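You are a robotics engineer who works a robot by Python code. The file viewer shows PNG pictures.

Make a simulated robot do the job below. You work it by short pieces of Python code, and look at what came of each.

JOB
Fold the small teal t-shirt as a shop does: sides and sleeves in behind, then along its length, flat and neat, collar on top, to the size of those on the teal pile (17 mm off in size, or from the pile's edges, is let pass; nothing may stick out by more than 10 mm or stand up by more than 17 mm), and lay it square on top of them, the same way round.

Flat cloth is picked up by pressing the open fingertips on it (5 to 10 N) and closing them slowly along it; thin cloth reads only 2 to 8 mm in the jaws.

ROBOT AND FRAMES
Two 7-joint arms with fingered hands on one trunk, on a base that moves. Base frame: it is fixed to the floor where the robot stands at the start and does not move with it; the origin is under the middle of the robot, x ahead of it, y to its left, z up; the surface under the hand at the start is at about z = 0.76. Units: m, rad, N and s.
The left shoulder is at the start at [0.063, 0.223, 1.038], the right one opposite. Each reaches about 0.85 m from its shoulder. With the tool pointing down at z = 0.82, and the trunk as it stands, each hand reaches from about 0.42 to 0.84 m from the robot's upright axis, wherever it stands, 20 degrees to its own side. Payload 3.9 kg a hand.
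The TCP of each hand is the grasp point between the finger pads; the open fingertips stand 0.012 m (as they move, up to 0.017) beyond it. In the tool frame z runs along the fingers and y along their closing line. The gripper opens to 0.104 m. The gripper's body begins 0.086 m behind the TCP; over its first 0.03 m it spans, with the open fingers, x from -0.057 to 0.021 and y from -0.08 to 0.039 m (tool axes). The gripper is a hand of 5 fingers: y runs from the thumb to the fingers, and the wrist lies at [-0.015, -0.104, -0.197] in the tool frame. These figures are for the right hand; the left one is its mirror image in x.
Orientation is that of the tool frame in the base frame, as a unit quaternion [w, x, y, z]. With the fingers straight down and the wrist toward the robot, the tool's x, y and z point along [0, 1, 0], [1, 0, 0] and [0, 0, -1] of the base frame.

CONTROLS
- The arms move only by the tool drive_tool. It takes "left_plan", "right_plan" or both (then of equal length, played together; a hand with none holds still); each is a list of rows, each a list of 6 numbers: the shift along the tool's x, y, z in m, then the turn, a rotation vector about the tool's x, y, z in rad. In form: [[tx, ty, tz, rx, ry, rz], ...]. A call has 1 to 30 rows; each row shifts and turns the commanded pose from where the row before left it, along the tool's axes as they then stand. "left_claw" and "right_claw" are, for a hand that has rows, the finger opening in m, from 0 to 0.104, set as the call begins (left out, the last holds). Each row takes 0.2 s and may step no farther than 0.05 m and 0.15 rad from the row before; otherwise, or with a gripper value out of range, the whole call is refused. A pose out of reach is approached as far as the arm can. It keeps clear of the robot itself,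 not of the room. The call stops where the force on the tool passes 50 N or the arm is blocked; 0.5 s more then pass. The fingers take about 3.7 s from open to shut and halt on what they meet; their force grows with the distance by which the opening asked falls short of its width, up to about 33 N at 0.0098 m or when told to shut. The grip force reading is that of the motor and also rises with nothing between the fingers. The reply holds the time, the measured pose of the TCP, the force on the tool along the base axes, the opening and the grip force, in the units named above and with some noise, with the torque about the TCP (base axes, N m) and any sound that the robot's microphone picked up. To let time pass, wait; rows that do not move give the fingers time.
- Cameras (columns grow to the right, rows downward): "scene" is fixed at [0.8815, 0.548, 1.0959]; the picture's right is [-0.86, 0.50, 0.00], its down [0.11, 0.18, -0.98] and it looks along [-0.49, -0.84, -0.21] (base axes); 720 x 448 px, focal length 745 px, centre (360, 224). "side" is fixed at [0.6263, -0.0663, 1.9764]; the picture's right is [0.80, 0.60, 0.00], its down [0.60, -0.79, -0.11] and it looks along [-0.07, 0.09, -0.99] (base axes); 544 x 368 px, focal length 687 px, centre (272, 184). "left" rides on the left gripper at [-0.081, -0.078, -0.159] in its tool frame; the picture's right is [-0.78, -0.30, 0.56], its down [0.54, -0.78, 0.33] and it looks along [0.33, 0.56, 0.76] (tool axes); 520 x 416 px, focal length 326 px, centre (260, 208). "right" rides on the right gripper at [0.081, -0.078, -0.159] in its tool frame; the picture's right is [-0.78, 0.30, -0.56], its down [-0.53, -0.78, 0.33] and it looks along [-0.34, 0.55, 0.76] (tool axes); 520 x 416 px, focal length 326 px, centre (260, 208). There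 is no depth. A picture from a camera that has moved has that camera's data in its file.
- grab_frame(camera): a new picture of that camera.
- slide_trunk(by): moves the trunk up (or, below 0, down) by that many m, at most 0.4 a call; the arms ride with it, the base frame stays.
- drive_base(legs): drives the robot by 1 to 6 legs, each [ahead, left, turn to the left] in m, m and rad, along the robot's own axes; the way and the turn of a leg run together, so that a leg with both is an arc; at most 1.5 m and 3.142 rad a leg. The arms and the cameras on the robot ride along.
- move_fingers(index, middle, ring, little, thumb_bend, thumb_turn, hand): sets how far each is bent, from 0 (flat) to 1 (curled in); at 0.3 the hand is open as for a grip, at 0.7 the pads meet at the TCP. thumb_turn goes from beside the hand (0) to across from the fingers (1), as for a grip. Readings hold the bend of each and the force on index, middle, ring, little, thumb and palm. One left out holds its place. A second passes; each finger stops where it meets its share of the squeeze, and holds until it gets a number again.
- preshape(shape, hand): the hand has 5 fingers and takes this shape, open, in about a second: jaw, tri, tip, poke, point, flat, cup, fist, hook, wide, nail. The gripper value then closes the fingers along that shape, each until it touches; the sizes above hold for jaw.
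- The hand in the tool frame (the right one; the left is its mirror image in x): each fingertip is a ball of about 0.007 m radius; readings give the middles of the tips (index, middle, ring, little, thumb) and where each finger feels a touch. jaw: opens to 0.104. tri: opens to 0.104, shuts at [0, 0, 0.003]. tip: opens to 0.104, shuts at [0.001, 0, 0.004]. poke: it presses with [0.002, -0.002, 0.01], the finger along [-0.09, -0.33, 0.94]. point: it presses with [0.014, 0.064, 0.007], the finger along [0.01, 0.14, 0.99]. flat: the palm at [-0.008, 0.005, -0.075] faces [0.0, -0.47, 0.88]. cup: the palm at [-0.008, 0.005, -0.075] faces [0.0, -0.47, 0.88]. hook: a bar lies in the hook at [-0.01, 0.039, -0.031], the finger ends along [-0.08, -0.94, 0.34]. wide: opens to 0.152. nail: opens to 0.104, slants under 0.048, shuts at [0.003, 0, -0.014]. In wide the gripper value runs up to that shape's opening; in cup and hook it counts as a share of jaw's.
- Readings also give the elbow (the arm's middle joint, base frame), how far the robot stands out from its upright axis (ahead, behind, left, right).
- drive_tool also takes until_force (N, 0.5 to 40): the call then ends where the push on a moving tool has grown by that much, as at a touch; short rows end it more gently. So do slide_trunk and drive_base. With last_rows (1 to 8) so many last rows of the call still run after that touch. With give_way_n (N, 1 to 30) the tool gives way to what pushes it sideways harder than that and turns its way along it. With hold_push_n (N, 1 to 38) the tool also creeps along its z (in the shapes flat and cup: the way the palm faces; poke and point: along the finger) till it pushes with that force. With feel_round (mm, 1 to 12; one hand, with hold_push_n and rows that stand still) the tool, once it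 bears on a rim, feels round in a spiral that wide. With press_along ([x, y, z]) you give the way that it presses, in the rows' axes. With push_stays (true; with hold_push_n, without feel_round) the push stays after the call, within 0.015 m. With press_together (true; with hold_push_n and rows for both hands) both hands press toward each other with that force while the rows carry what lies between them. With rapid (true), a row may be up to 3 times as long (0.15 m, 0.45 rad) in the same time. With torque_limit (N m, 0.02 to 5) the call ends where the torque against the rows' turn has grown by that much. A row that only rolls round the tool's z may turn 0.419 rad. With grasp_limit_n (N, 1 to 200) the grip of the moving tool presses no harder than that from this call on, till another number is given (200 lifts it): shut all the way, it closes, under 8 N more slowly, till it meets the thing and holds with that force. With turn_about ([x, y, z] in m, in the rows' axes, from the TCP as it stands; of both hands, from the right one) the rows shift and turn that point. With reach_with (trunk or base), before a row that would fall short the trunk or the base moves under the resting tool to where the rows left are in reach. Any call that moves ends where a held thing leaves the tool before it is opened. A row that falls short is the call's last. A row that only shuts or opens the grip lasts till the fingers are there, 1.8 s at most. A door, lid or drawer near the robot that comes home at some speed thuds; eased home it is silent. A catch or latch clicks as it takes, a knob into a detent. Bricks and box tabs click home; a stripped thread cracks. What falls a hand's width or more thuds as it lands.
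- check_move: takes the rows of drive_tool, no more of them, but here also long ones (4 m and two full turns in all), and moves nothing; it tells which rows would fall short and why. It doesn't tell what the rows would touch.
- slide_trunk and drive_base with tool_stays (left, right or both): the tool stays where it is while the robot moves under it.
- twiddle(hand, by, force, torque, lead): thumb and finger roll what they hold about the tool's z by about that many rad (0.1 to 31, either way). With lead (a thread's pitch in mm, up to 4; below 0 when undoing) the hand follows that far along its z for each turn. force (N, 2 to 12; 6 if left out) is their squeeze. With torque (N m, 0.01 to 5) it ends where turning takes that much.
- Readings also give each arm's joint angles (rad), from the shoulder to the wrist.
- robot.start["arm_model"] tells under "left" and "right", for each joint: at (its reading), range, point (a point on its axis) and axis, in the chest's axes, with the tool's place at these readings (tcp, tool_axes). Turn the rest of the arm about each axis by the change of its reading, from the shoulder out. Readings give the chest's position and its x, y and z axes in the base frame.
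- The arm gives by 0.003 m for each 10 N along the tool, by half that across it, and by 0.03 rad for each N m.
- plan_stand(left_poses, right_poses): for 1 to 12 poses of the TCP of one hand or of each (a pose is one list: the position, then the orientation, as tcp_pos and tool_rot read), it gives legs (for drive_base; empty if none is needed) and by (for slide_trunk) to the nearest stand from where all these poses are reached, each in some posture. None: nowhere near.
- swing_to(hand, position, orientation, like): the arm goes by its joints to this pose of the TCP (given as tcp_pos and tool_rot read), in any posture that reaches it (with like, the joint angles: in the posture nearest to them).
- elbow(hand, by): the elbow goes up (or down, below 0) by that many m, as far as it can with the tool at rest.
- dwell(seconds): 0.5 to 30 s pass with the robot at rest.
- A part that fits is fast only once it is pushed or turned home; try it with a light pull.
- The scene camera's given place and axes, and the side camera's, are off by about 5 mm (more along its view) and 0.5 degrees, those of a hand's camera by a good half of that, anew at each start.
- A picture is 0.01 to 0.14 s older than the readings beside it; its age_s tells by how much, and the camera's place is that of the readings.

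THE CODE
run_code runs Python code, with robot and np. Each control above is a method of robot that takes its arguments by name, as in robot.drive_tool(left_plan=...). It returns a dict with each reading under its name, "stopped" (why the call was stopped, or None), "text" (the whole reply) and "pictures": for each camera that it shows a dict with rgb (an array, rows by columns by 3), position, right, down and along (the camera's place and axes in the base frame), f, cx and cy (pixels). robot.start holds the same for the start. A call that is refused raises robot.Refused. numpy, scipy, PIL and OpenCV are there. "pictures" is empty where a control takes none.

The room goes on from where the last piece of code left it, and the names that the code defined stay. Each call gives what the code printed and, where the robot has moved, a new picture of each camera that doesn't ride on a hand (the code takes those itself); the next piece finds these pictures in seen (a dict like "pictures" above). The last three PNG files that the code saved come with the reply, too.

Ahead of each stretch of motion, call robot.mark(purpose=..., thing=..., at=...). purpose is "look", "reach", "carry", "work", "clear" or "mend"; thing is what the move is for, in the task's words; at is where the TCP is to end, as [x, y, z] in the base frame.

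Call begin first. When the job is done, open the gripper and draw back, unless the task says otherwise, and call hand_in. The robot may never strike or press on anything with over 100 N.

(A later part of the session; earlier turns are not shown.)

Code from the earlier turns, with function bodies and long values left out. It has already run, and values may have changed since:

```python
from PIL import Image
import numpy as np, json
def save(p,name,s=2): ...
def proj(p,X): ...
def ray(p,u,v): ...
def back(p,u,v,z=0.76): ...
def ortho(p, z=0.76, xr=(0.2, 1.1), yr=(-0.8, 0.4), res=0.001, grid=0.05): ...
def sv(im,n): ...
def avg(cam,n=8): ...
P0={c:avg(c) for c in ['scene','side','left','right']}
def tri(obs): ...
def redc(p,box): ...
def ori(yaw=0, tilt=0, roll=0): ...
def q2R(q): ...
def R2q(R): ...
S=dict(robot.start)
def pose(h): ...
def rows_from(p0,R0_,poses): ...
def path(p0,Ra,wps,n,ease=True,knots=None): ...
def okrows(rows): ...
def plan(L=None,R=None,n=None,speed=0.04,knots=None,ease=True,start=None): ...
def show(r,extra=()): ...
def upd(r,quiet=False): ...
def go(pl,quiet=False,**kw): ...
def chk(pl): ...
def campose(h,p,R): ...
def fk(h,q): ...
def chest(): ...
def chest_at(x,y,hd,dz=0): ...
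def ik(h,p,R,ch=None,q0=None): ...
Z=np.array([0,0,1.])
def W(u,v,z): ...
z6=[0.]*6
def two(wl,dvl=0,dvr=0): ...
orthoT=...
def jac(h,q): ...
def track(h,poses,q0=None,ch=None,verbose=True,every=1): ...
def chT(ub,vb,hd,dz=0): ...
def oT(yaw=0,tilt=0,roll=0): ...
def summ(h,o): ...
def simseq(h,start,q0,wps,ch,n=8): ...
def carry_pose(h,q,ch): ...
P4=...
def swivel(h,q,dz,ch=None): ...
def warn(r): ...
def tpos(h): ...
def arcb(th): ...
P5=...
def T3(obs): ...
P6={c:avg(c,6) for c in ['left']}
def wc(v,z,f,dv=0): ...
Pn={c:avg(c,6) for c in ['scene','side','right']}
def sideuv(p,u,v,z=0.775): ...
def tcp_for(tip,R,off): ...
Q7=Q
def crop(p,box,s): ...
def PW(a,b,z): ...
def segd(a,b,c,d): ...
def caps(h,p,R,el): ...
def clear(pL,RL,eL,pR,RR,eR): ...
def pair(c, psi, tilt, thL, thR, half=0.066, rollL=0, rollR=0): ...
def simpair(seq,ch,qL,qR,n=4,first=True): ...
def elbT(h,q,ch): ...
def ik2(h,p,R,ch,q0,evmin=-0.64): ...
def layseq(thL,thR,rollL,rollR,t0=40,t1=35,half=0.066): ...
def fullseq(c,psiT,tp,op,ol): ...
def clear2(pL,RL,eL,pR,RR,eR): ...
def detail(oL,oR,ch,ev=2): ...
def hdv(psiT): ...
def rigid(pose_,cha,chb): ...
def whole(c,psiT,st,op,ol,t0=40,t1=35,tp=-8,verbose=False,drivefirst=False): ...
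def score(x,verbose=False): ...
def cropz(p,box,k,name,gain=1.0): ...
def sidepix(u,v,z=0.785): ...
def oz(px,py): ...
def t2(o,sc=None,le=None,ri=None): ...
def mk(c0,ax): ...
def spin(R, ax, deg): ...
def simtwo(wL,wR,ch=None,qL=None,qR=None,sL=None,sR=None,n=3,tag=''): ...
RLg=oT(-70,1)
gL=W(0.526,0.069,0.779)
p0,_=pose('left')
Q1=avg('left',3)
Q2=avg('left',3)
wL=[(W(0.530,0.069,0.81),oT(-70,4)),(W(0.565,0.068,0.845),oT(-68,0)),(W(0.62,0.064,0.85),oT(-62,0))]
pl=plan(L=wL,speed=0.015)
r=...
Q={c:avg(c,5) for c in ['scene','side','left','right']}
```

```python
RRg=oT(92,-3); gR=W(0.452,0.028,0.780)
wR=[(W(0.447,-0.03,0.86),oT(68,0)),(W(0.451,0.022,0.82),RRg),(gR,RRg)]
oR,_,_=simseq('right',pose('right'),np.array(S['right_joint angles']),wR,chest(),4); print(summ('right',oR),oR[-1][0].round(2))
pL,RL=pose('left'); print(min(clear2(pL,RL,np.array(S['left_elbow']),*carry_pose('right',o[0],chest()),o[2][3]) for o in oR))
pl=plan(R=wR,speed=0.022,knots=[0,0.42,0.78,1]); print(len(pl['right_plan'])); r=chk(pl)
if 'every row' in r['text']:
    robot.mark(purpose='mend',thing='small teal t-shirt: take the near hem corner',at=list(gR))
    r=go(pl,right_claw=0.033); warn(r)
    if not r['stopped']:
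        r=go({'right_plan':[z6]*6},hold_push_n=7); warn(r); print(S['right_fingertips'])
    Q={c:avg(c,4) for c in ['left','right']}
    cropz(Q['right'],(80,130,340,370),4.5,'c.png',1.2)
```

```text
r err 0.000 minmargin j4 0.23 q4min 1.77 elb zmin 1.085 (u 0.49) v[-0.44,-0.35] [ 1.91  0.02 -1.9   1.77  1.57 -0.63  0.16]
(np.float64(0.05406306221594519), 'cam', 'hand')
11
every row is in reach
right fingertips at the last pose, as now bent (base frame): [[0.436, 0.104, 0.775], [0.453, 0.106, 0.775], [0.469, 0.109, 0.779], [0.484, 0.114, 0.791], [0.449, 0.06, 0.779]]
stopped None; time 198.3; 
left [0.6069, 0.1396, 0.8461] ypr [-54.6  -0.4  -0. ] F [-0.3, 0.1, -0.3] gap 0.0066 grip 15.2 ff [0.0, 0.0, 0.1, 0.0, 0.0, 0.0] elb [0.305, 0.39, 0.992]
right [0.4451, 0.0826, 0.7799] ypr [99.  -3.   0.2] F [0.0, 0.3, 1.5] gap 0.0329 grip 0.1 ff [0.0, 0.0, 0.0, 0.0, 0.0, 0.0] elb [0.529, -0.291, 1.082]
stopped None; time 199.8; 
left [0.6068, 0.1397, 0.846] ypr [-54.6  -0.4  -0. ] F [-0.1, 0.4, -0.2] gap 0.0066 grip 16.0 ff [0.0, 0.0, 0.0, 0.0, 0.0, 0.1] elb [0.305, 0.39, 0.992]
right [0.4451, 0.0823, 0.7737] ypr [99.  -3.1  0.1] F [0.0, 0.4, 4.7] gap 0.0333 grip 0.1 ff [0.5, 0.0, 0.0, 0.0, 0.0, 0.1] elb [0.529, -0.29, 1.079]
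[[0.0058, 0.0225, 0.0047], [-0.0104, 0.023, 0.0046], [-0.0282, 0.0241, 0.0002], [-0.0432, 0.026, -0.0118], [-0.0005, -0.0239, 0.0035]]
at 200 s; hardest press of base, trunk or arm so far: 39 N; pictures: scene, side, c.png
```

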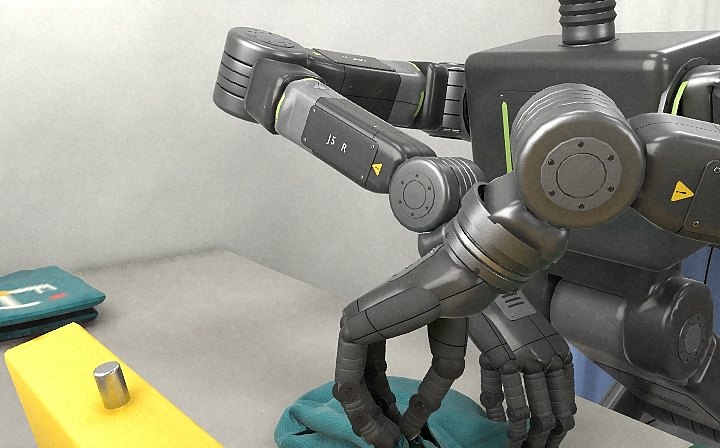

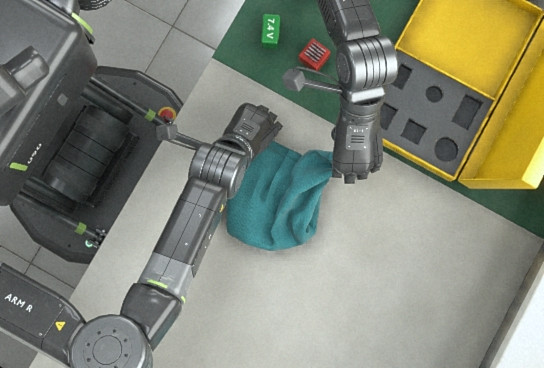

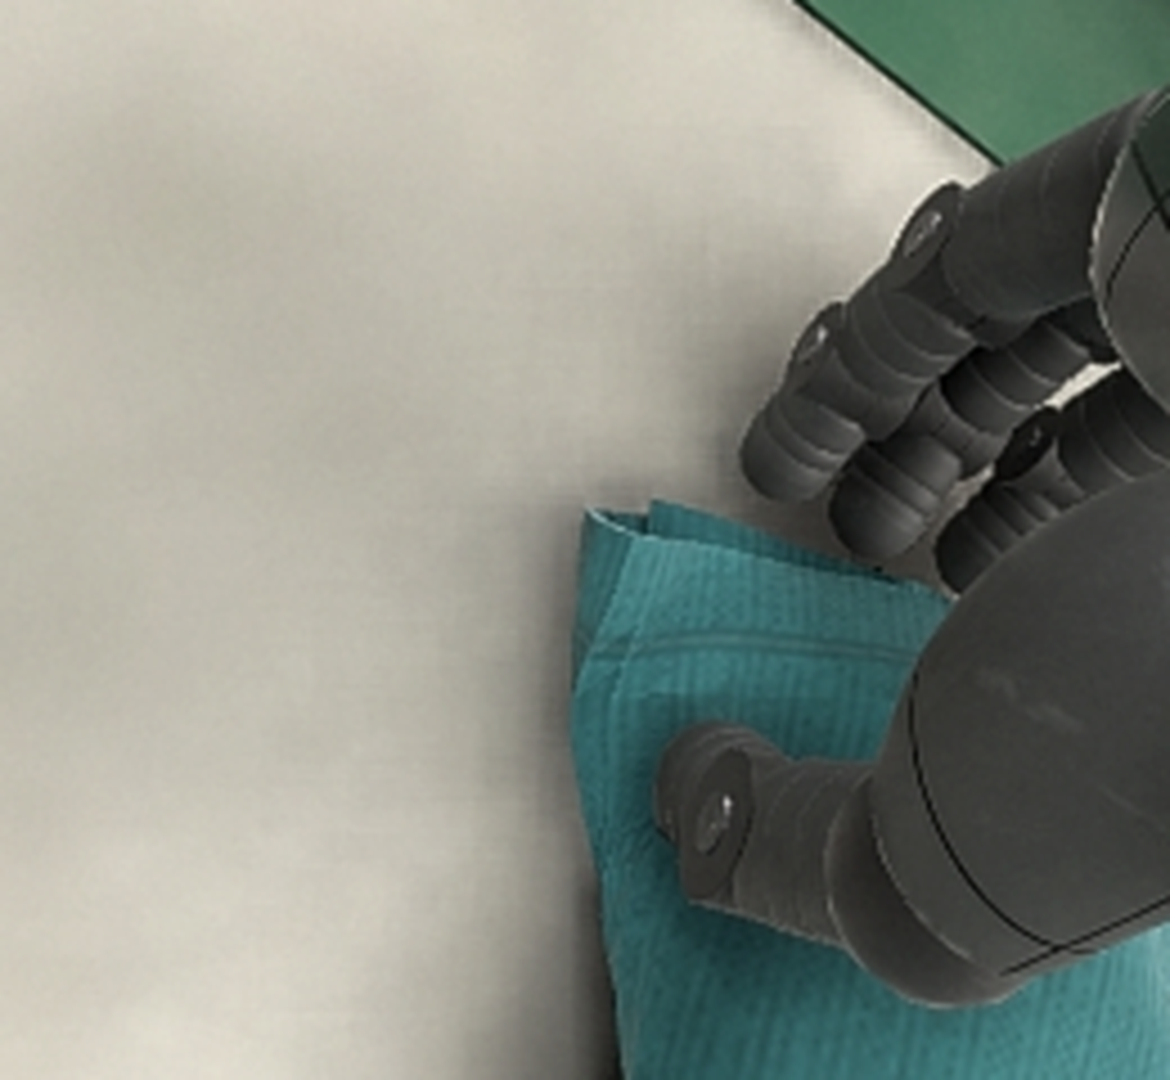

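```python
r=go({'right_plan':[z6]*8},hold_push_n=7,right_claw=0.0,grasp_limit_n=16); warn(r); print(S['right_fingertips'])
cropz(avg('right',3),(80,130,340,370),3,'c.png',1.2)
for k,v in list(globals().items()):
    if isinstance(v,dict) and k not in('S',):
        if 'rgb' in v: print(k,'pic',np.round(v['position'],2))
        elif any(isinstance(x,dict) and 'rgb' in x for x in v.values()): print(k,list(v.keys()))
sv(orthoT(P6['left'],z=0.768,ur=(0.38,0.70),vr=(-0.42,-0.15),res=0.0004),'o0.png')
```

```text
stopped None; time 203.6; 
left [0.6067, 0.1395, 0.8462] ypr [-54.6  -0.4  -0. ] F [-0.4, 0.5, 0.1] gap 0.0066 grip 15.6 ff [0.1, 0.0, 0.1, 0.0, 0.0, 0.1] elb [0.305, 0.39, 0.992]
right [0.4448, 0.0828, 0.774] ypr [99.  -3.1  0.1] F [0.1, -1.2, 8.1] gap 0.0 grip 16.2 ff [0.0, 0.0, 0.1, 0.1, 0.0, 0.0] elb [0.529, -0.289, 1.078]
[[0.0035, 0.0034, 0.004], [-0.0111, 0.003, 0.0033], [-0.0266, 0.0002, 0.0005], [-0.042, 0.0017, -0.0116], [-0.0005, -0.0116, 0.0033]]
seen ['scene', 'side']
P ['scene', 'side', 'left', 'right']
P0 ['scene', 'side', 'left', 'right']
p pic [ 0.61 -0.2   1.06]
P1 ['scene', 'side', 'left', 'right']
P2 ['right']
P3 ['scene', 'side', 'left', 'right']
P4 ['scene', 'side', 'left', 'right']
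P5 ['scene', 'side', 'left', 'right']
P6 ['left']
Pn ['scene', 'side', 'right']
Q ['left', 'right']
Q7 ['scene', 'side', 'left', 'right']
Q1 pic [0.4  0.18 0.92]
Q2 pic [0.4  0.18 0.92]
at 204 s; hardest press of base, trunk or arm so far: 39 N; pictures: scene, side, c.png, o0.png
```

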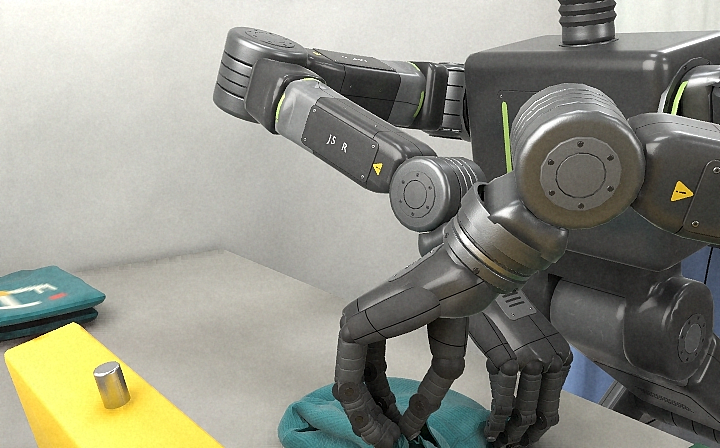

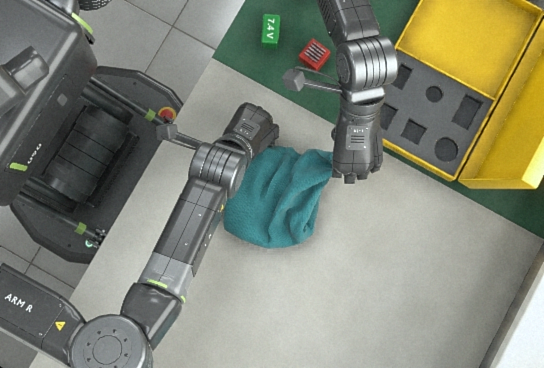

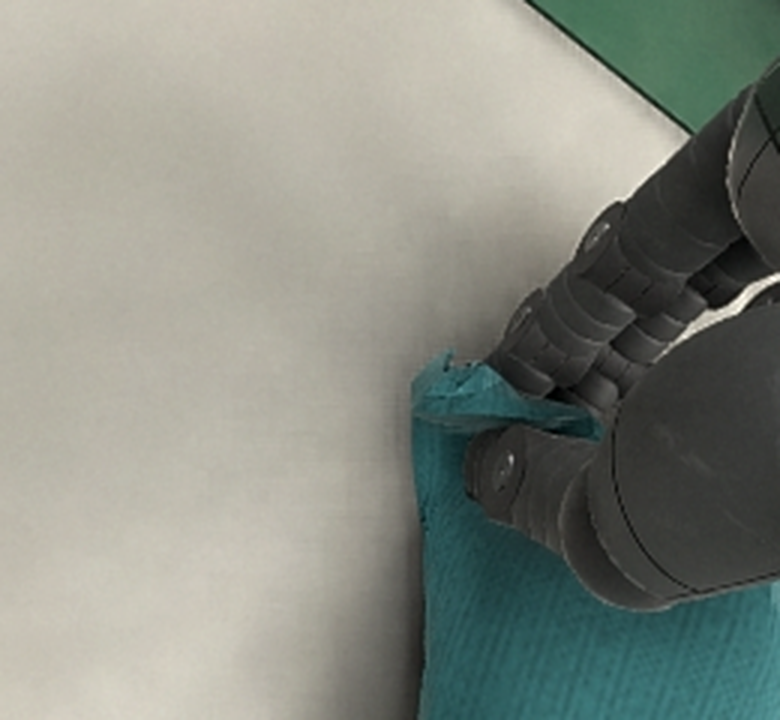

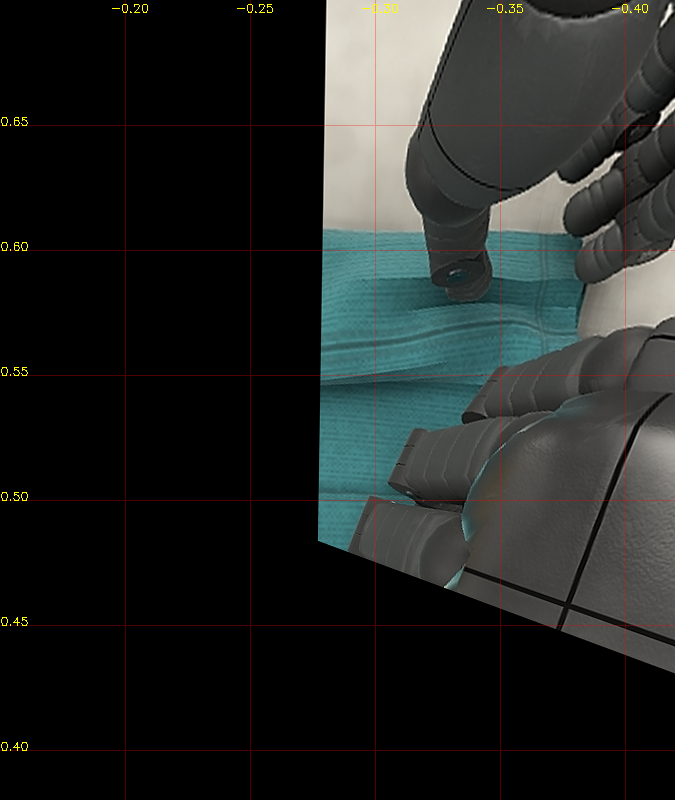

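```python
AX=-68; G=mk((0.535,0.035),AX)
wR=[(G(-0.018,-0.078,0.80),oT(92,-3)),(G(0.06,-0.075,0.872),oT(88,0)),(G(0.19,-0.072,0.912),oT(82,4))]
wL=[(G(0.01,0.105,0.858),oT(-62,0)),(G(0.055,0.125,0.90),oT(-56,0)),(G(0.155,0.128,0.935),oT(-48,0))]
wR2=[(G(0.30,-0.072,0.865),oT(80,8)),(G(0.385,-0.072,0.79),oT(80,12))]
wL2=[(G(0.28,0.10,0.915),oT(-42,0)),(G(0.375,0.07,0.85),oT(-40,0))]
st=simtwo(wL,wR); simtwo(wL2,wR2,**st)
pl=plan(L=wL,R=wR,speed=0.018,knots=[0,0.12,0.52,1]); print(len(pl['left_plan'])); r=chk(pl)
if 'every row' in r['text']:
    robot.mark(purpose='mend',thing='small teal t-shirt: reopen the length fold',at=list(G(0.385,-0.072,0.79)))
    r=go(pl); warn(r)
    Q={c:avg(c,5) for c in ['scene','side','left','right']}
    sv(orthoT(Q['side'],z=0.775,ur=(0.38,0.78),vr=(-0.28,0.14),res=0.0004),'o1.png')
    cropz(Q['scene'],(170,220,560,448),4,'a.png',1.3)
    Image.fromarray(np.hstack([Q['left']['rgb'],Q['right']['rgb']])).resize((1820,728),Image.LANCZOS).save('h.png')
```

```text
cl 0.076 cam hand at 0 
     l err 0.000 minmargin j4 0.75 q4min 1.44 elb zmin 0.991 (u 0.36) v[0.24,0.35] [ 1.7  0.5 -1.2  1.4  1.5 -1.3  0. ] 
     r err 0.000 minmargin j2 0.43 q4min 1.78 elb zmin 1.082 (u 0.49) v[-0.56,-0.35] [ 2.   0.7 -1.7  2.   2.  -0.9 -0.3]
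 cl 0.073 fing fing at 5 
     l err 0.000 minmargin j2 0.31 q4min 0.91 elb zmin 1.019 (u 0.49) v[0.03,0.21] [ 1.7 -0.1 -1.4  0.9  1.2 -1.1  0.3] 
     r err 0.000 minmargin j4 0.57 q4min 1.62 elb zmin 1.012 (u 0.34) v[-0.64,-0.59] [ 1.6  1.1 -1.6  1.6  2.3 -0.9 -1.2]
19
every row is in reach
left fingertips at the last pose, as now bent (base frame): [[0.718, 0.015, 0.932], [0.727, 0.03, 0.932], [0.737, 0.044, 0.935], [0.748, 0.054, 0.947], [0.712, 0.028, 0.935]]
right fingertips at the last pose, as now bent (base frame): [[0.554, -0.097, 0.905], [0.568, -0.098, 0.905], [0.585, -0.102, 0.908], [0.599, -0.101, 0.921], [0.557, -0.112, 0.905]]
stopped None; time 208.4; 
left [0.7137, 0.0264, 0.9355] ypr [-41.1   0.    0.1] F [-0.6, 0.4, -0.2] gap 0.0066 grip 16.0 ff [0.1, 0.1, 0.0, 0.1, 0.1, 0.1] elb [0.423, 0.292, 1.038]
right [0.5564, -0.1016, 0.9088] ypr [89.3  3.8 -0.3] F [0.2, 0.2, 0.4] gap 0.0 grip 15.5 ff [0.0, 0.1, 0.0, 0.0, 0.0, 0.1] elb [0.481, -0.51, 1.102]
at 208 s; hardest press of base, trunk or arm so far: 39 N; pictures: scene, side, o1.png, a.png, h.png
```

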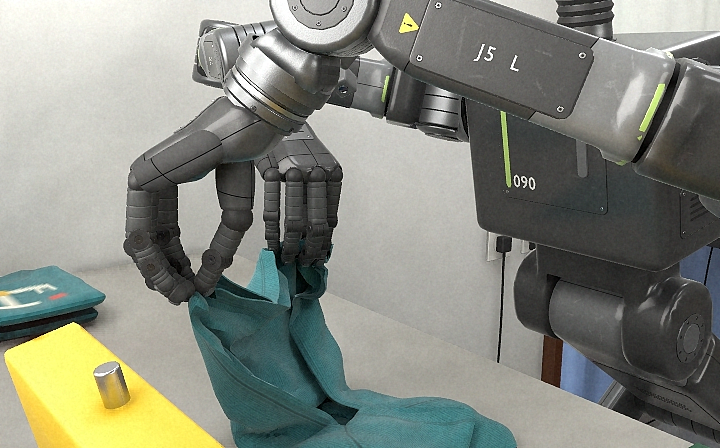

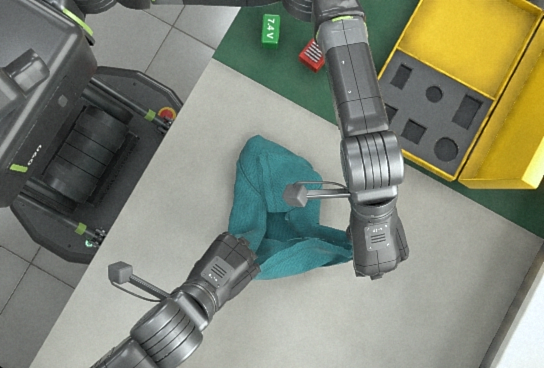

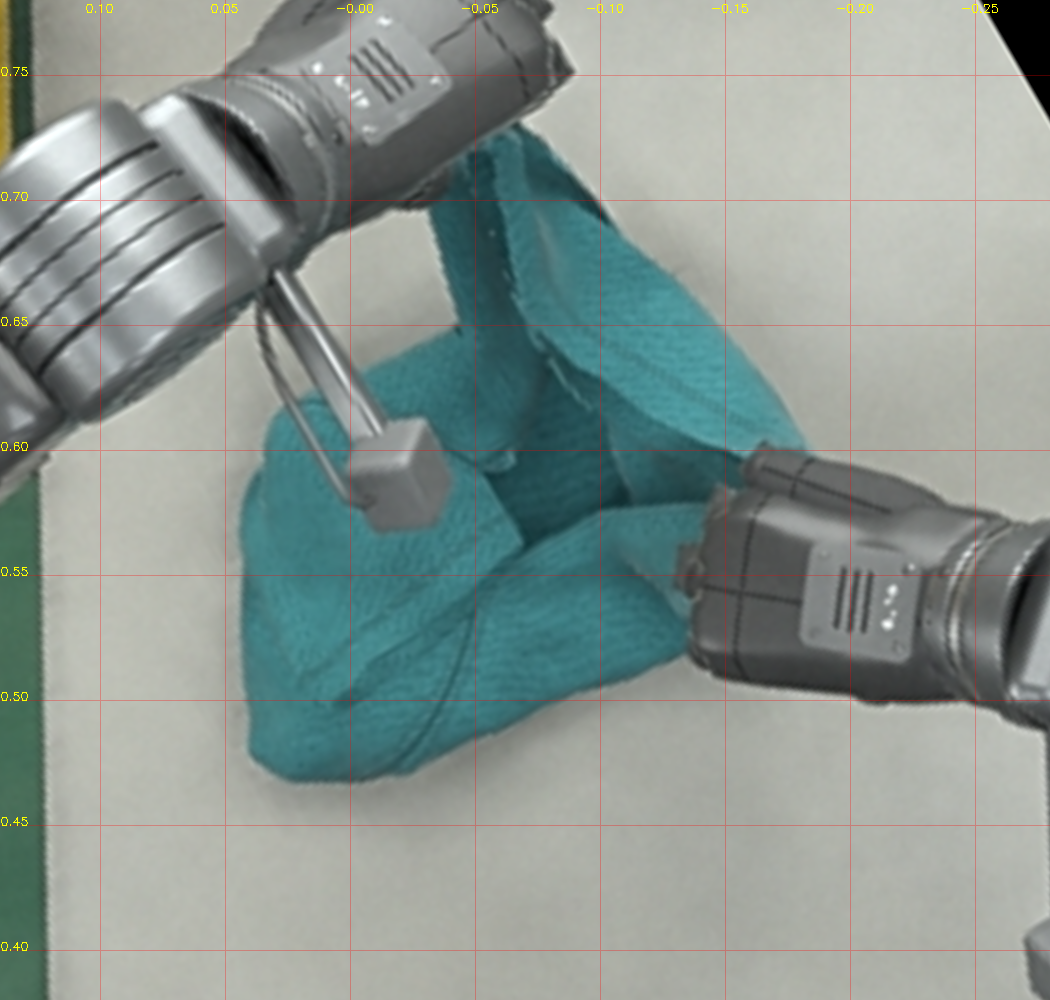

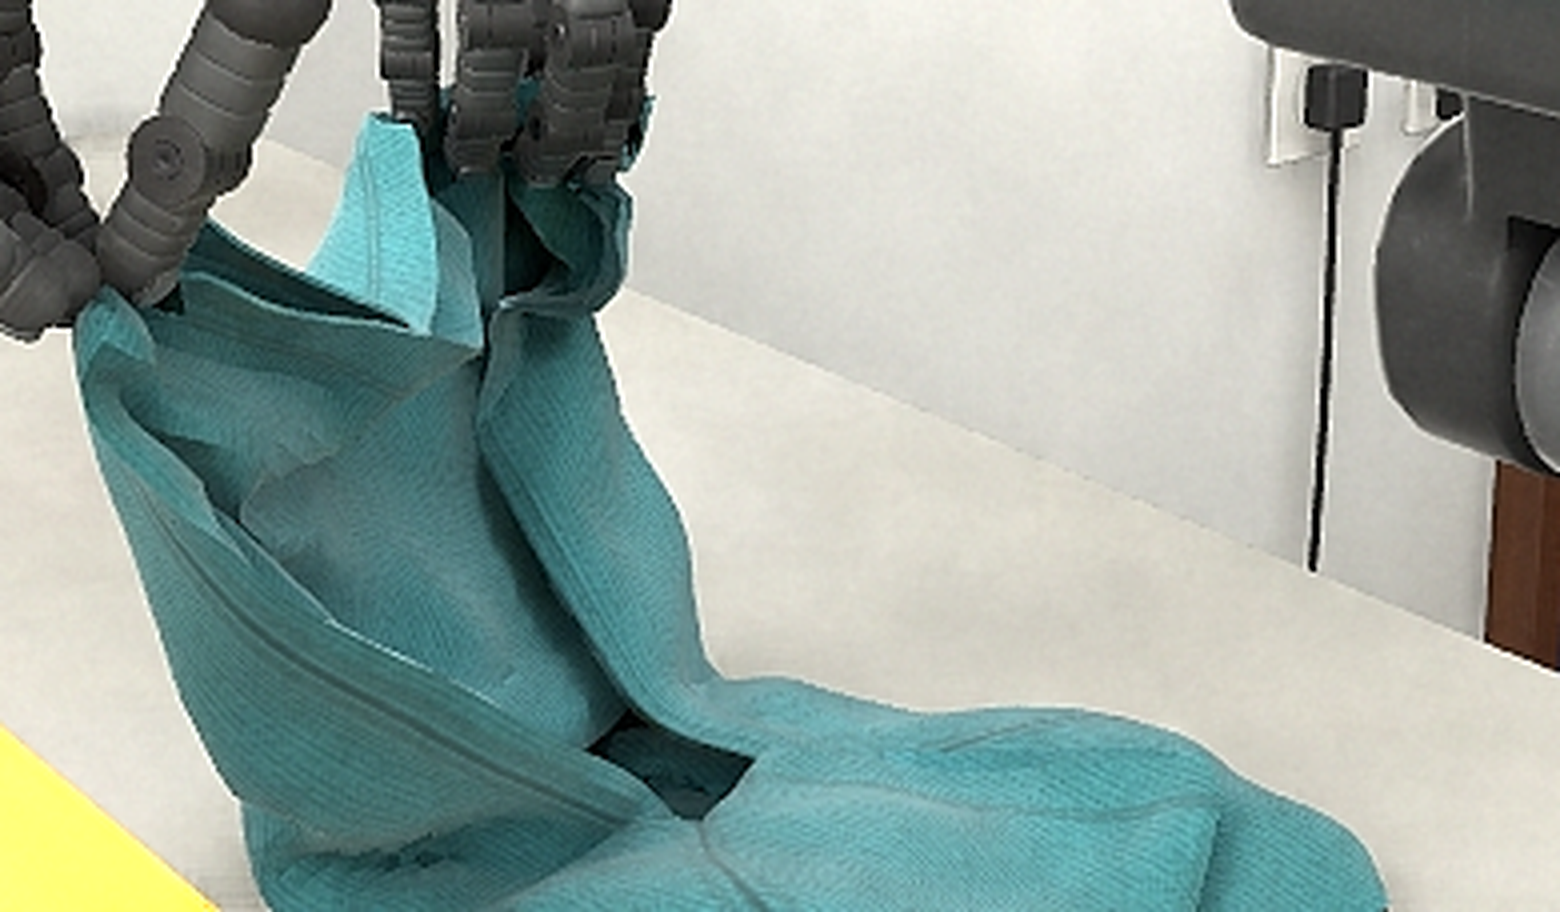

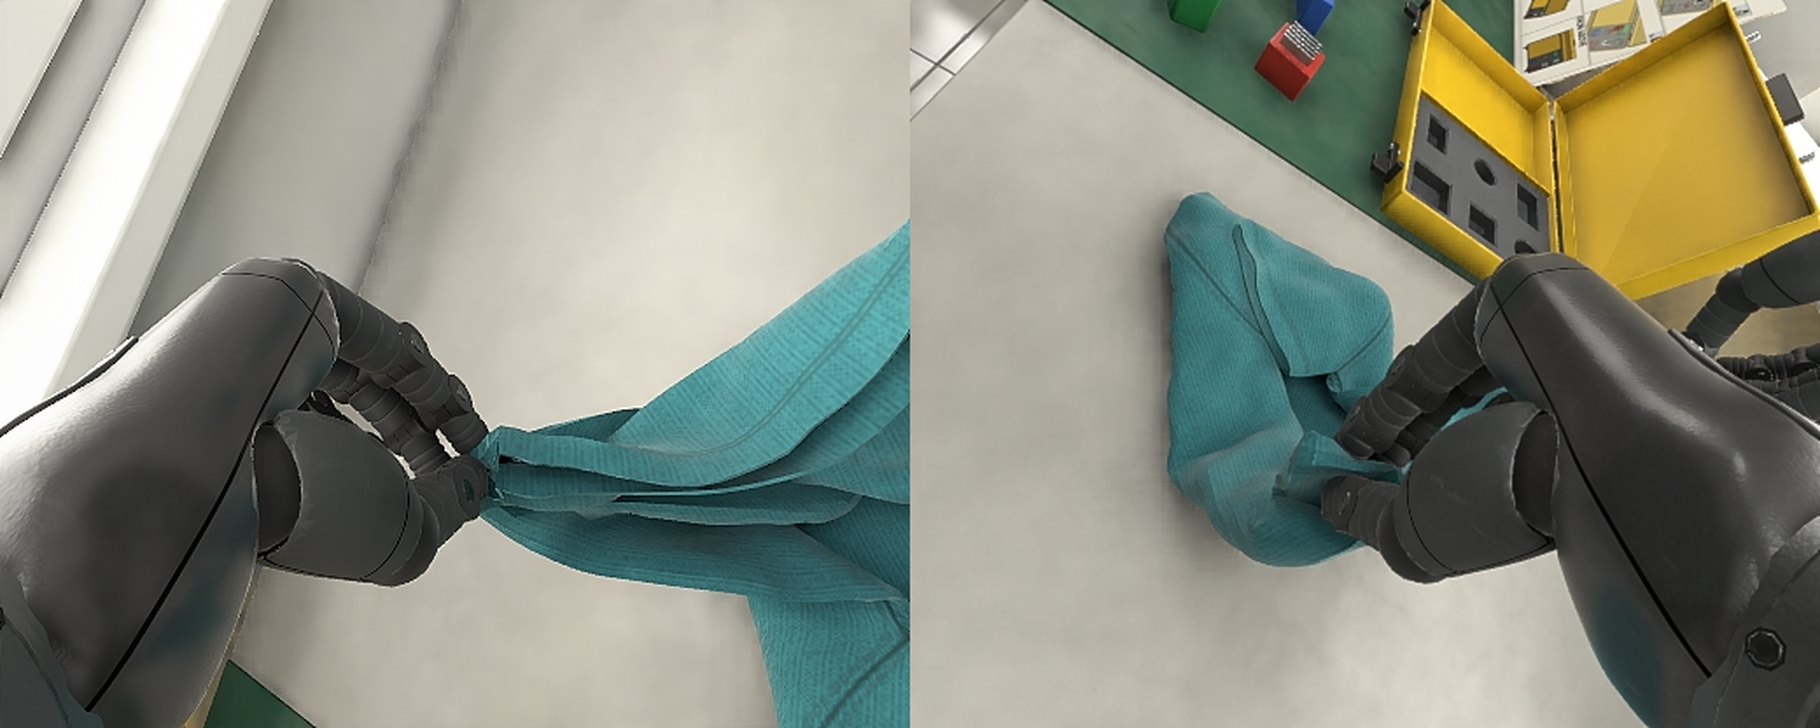

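```python
wR2=[(G(0.29,-0.074,0.868),oT(80,8)),(G(0.372,-0.076,0.795),oT(80,12))]
wL2=[(G(0.265,0.135,0.90),oT(-42,4)),(G(0.352,0.135,0.825),oT(-35,10))]
st=simtwo(wL2,wR2)
pl=plan(L=wL2,R=wR2,speed=0.018); print(len(pl['left_plan'])); r=chk(pl)
if 'every row' in r['text']:
    r=go(pl); warn(r)
    Q={c:avg(c,5) for c in ['scene','side','left','right']}
    sv(orthoT(Q['side'],z=0.772,ur=(0.40,0.84),vr=(-0.40,0.10),res=0.0004),'o1.png')
    cropz(Q['scene'],(60,260,560,448),3.5,'a.png',1.3)
    Image.fromarray(np.hstack([Q['left']['rgb'],Q['right']['rgb']])).resize((1820,728),Image.LANCZOS).save('h.png')
```

```text
cl 0.075 cam fing at 5 
     l err 0.000 minmargin j2 0.45 q4min 1.00 elb zmin 0.988 (u 0.49) v[0.08,0.21] [ 1.6  0.1 -1.4  1.   1.  -0.9  0.4] 
     r err 0.000 minmargin j4 0.56 q4min 1.68 elb zmin 1.014 (u 0.34) v[-0.64,-0.59] [ 1.6  1.1 -1.6  1.7  2.2 -0.9 -1.1]
15
every row is in reach
left fingertips at the last pose, as now bent (base frame): [[0.823, -0.153, 0.824], [0.828, -0.137, 0.823], [0.834, -0.121, 0.826], [0.841, -0.107, 0.838], [0.814, -0.142, 0.825]]
right fingertips at the last pose, as now bent (base frame): [[0.637, -0.257, 0.791], [0.651, -0.258, 0.791], [0.668, -0.263, 0.793], [0.683, -0.265, 0.806], [0.641, -0.272, 0.789]]
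stopped None; time 212.0; 
left [0.8154, -0.1431, 0.8251] ypr [-28.    9.8   0.1] F [-0.2, 0.5, 0.0] gap 0.0066 grip 16.1 ff [0.0, 0.0, 0.0, 0.1, 0.0, 0.0] elb [0.476, 0.141, 0.988]
right [0.6396, -0.2619, 0.7933] ypr [86.8 12.4  0.1] F [0.3, 0.8, 0.1] gap 0.0 grip 15.9 ff [0.0, 0.0, 0.1, 0.1, 0.0, 0.1] elb [0.412, -0.596, 1.012]
at 213 s; hardest press of base, trunk or arm so far: 39 N; pictures: scene, side, o1.png, a.png, h.png
```

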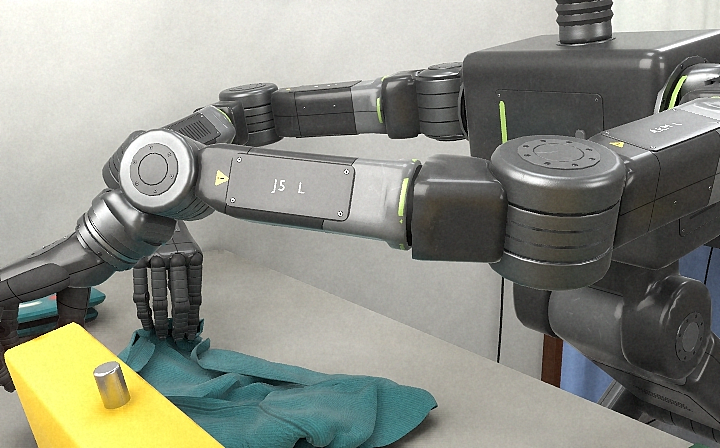

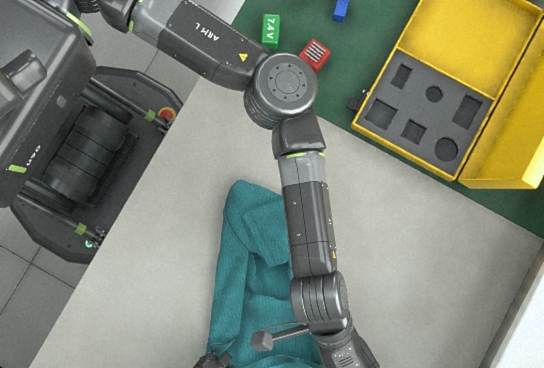

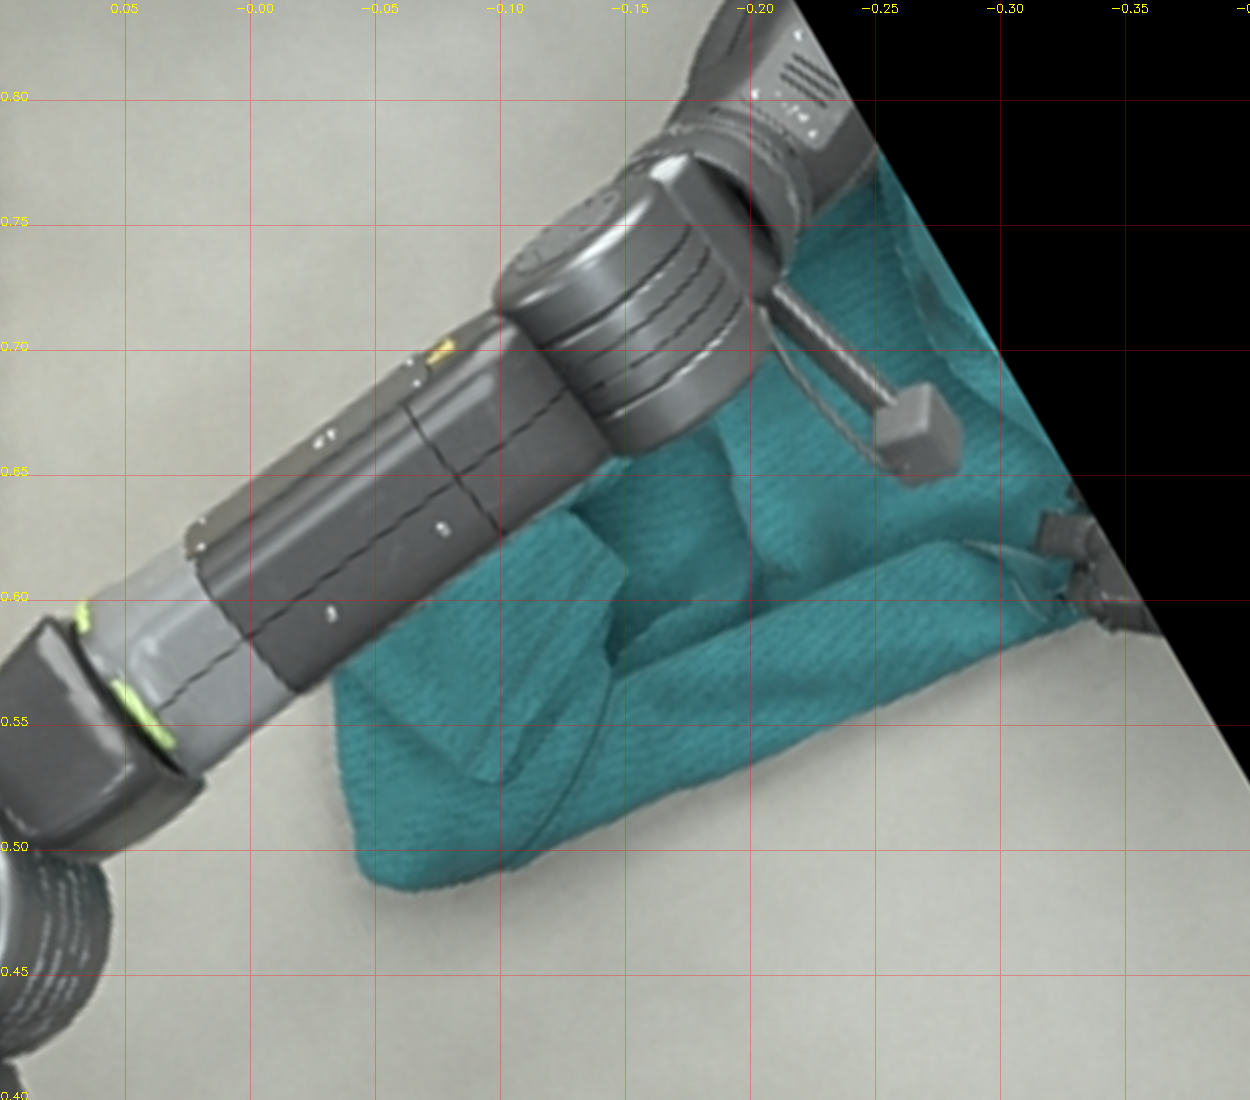

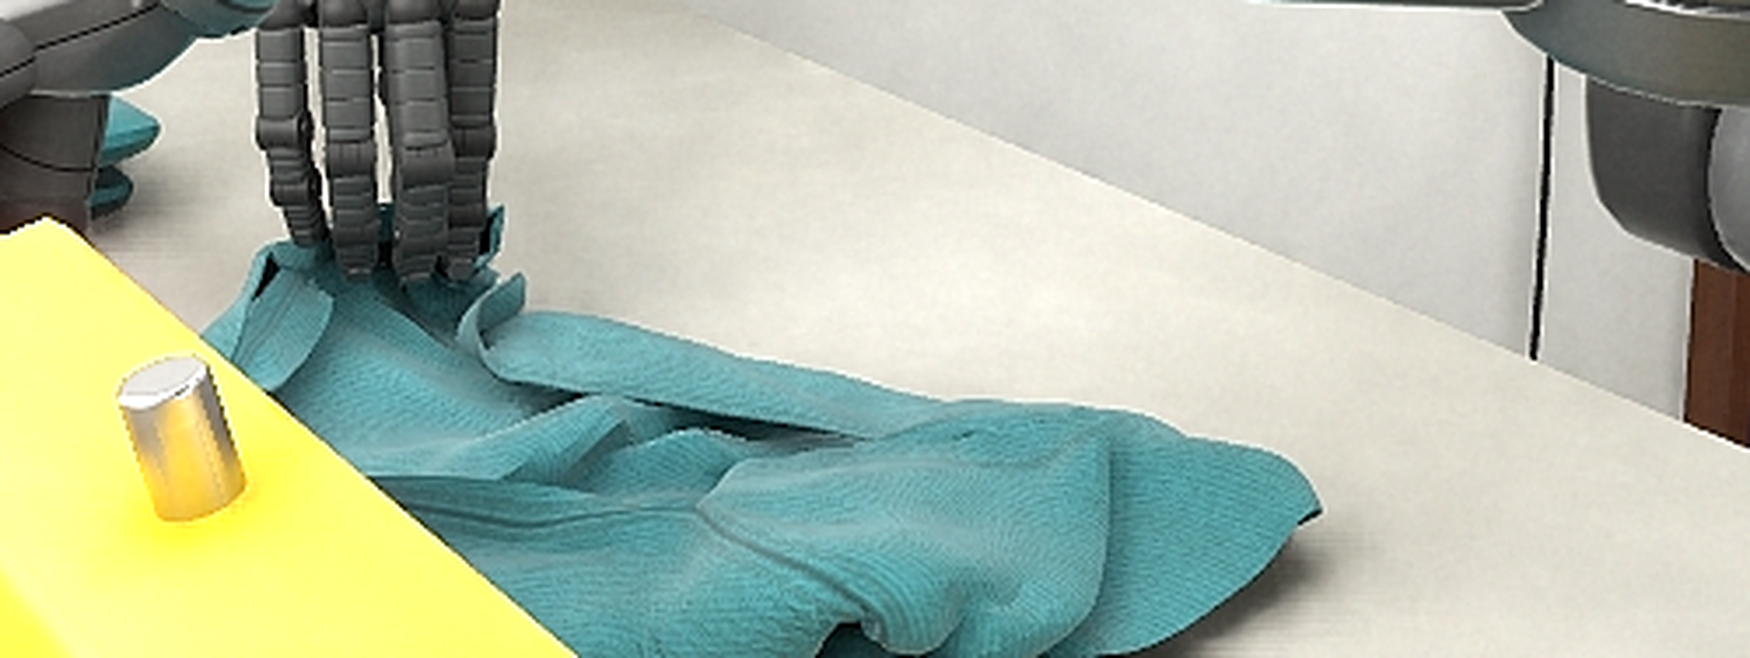

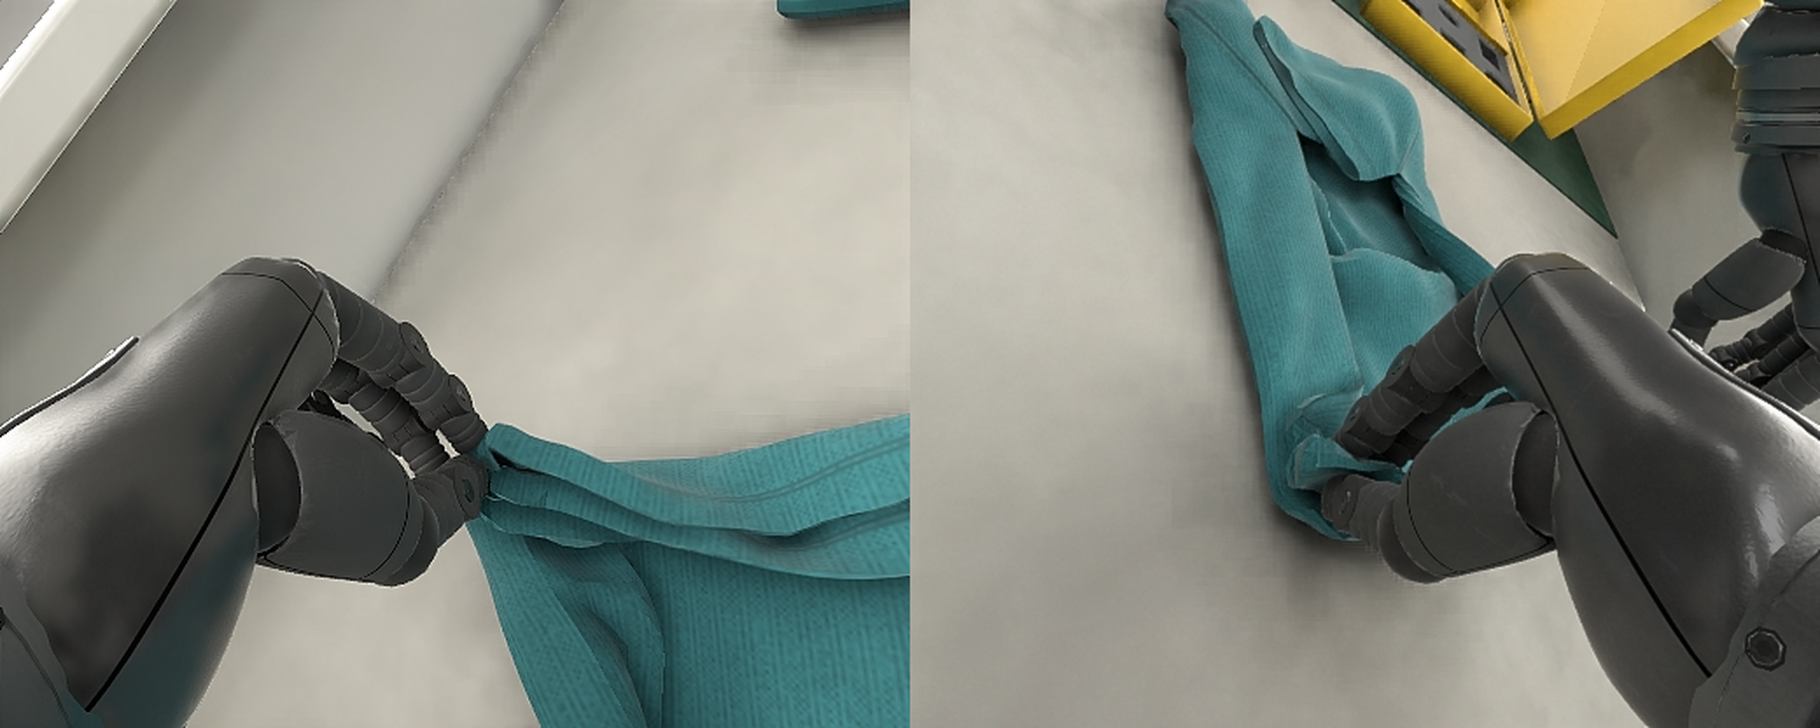

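```python
sv(orthoT(P0['side'],z=0.765,ur=(0.33,0.90),vr=(-0.42,0.14),res=0.0006),'o0.png')
ims=[orthoT(X['side'],z=0.768,ur=(0.38,0.78),vr=(-0.42,0.14),res=0.0007) for X in (P4,P5,Pn,Q7)]
sv(np.vstack([np.hstack(ims[:2]),np.hstack(ims[2:])]),'o1.png')
cropz(Q['left'],(250,220,520,416),5,'b.png',1.3)
```

```text
at 213 s; hardest press of base, trunk or arm so far: 39 N; pictures: o0.png, o1.png, b.png
```

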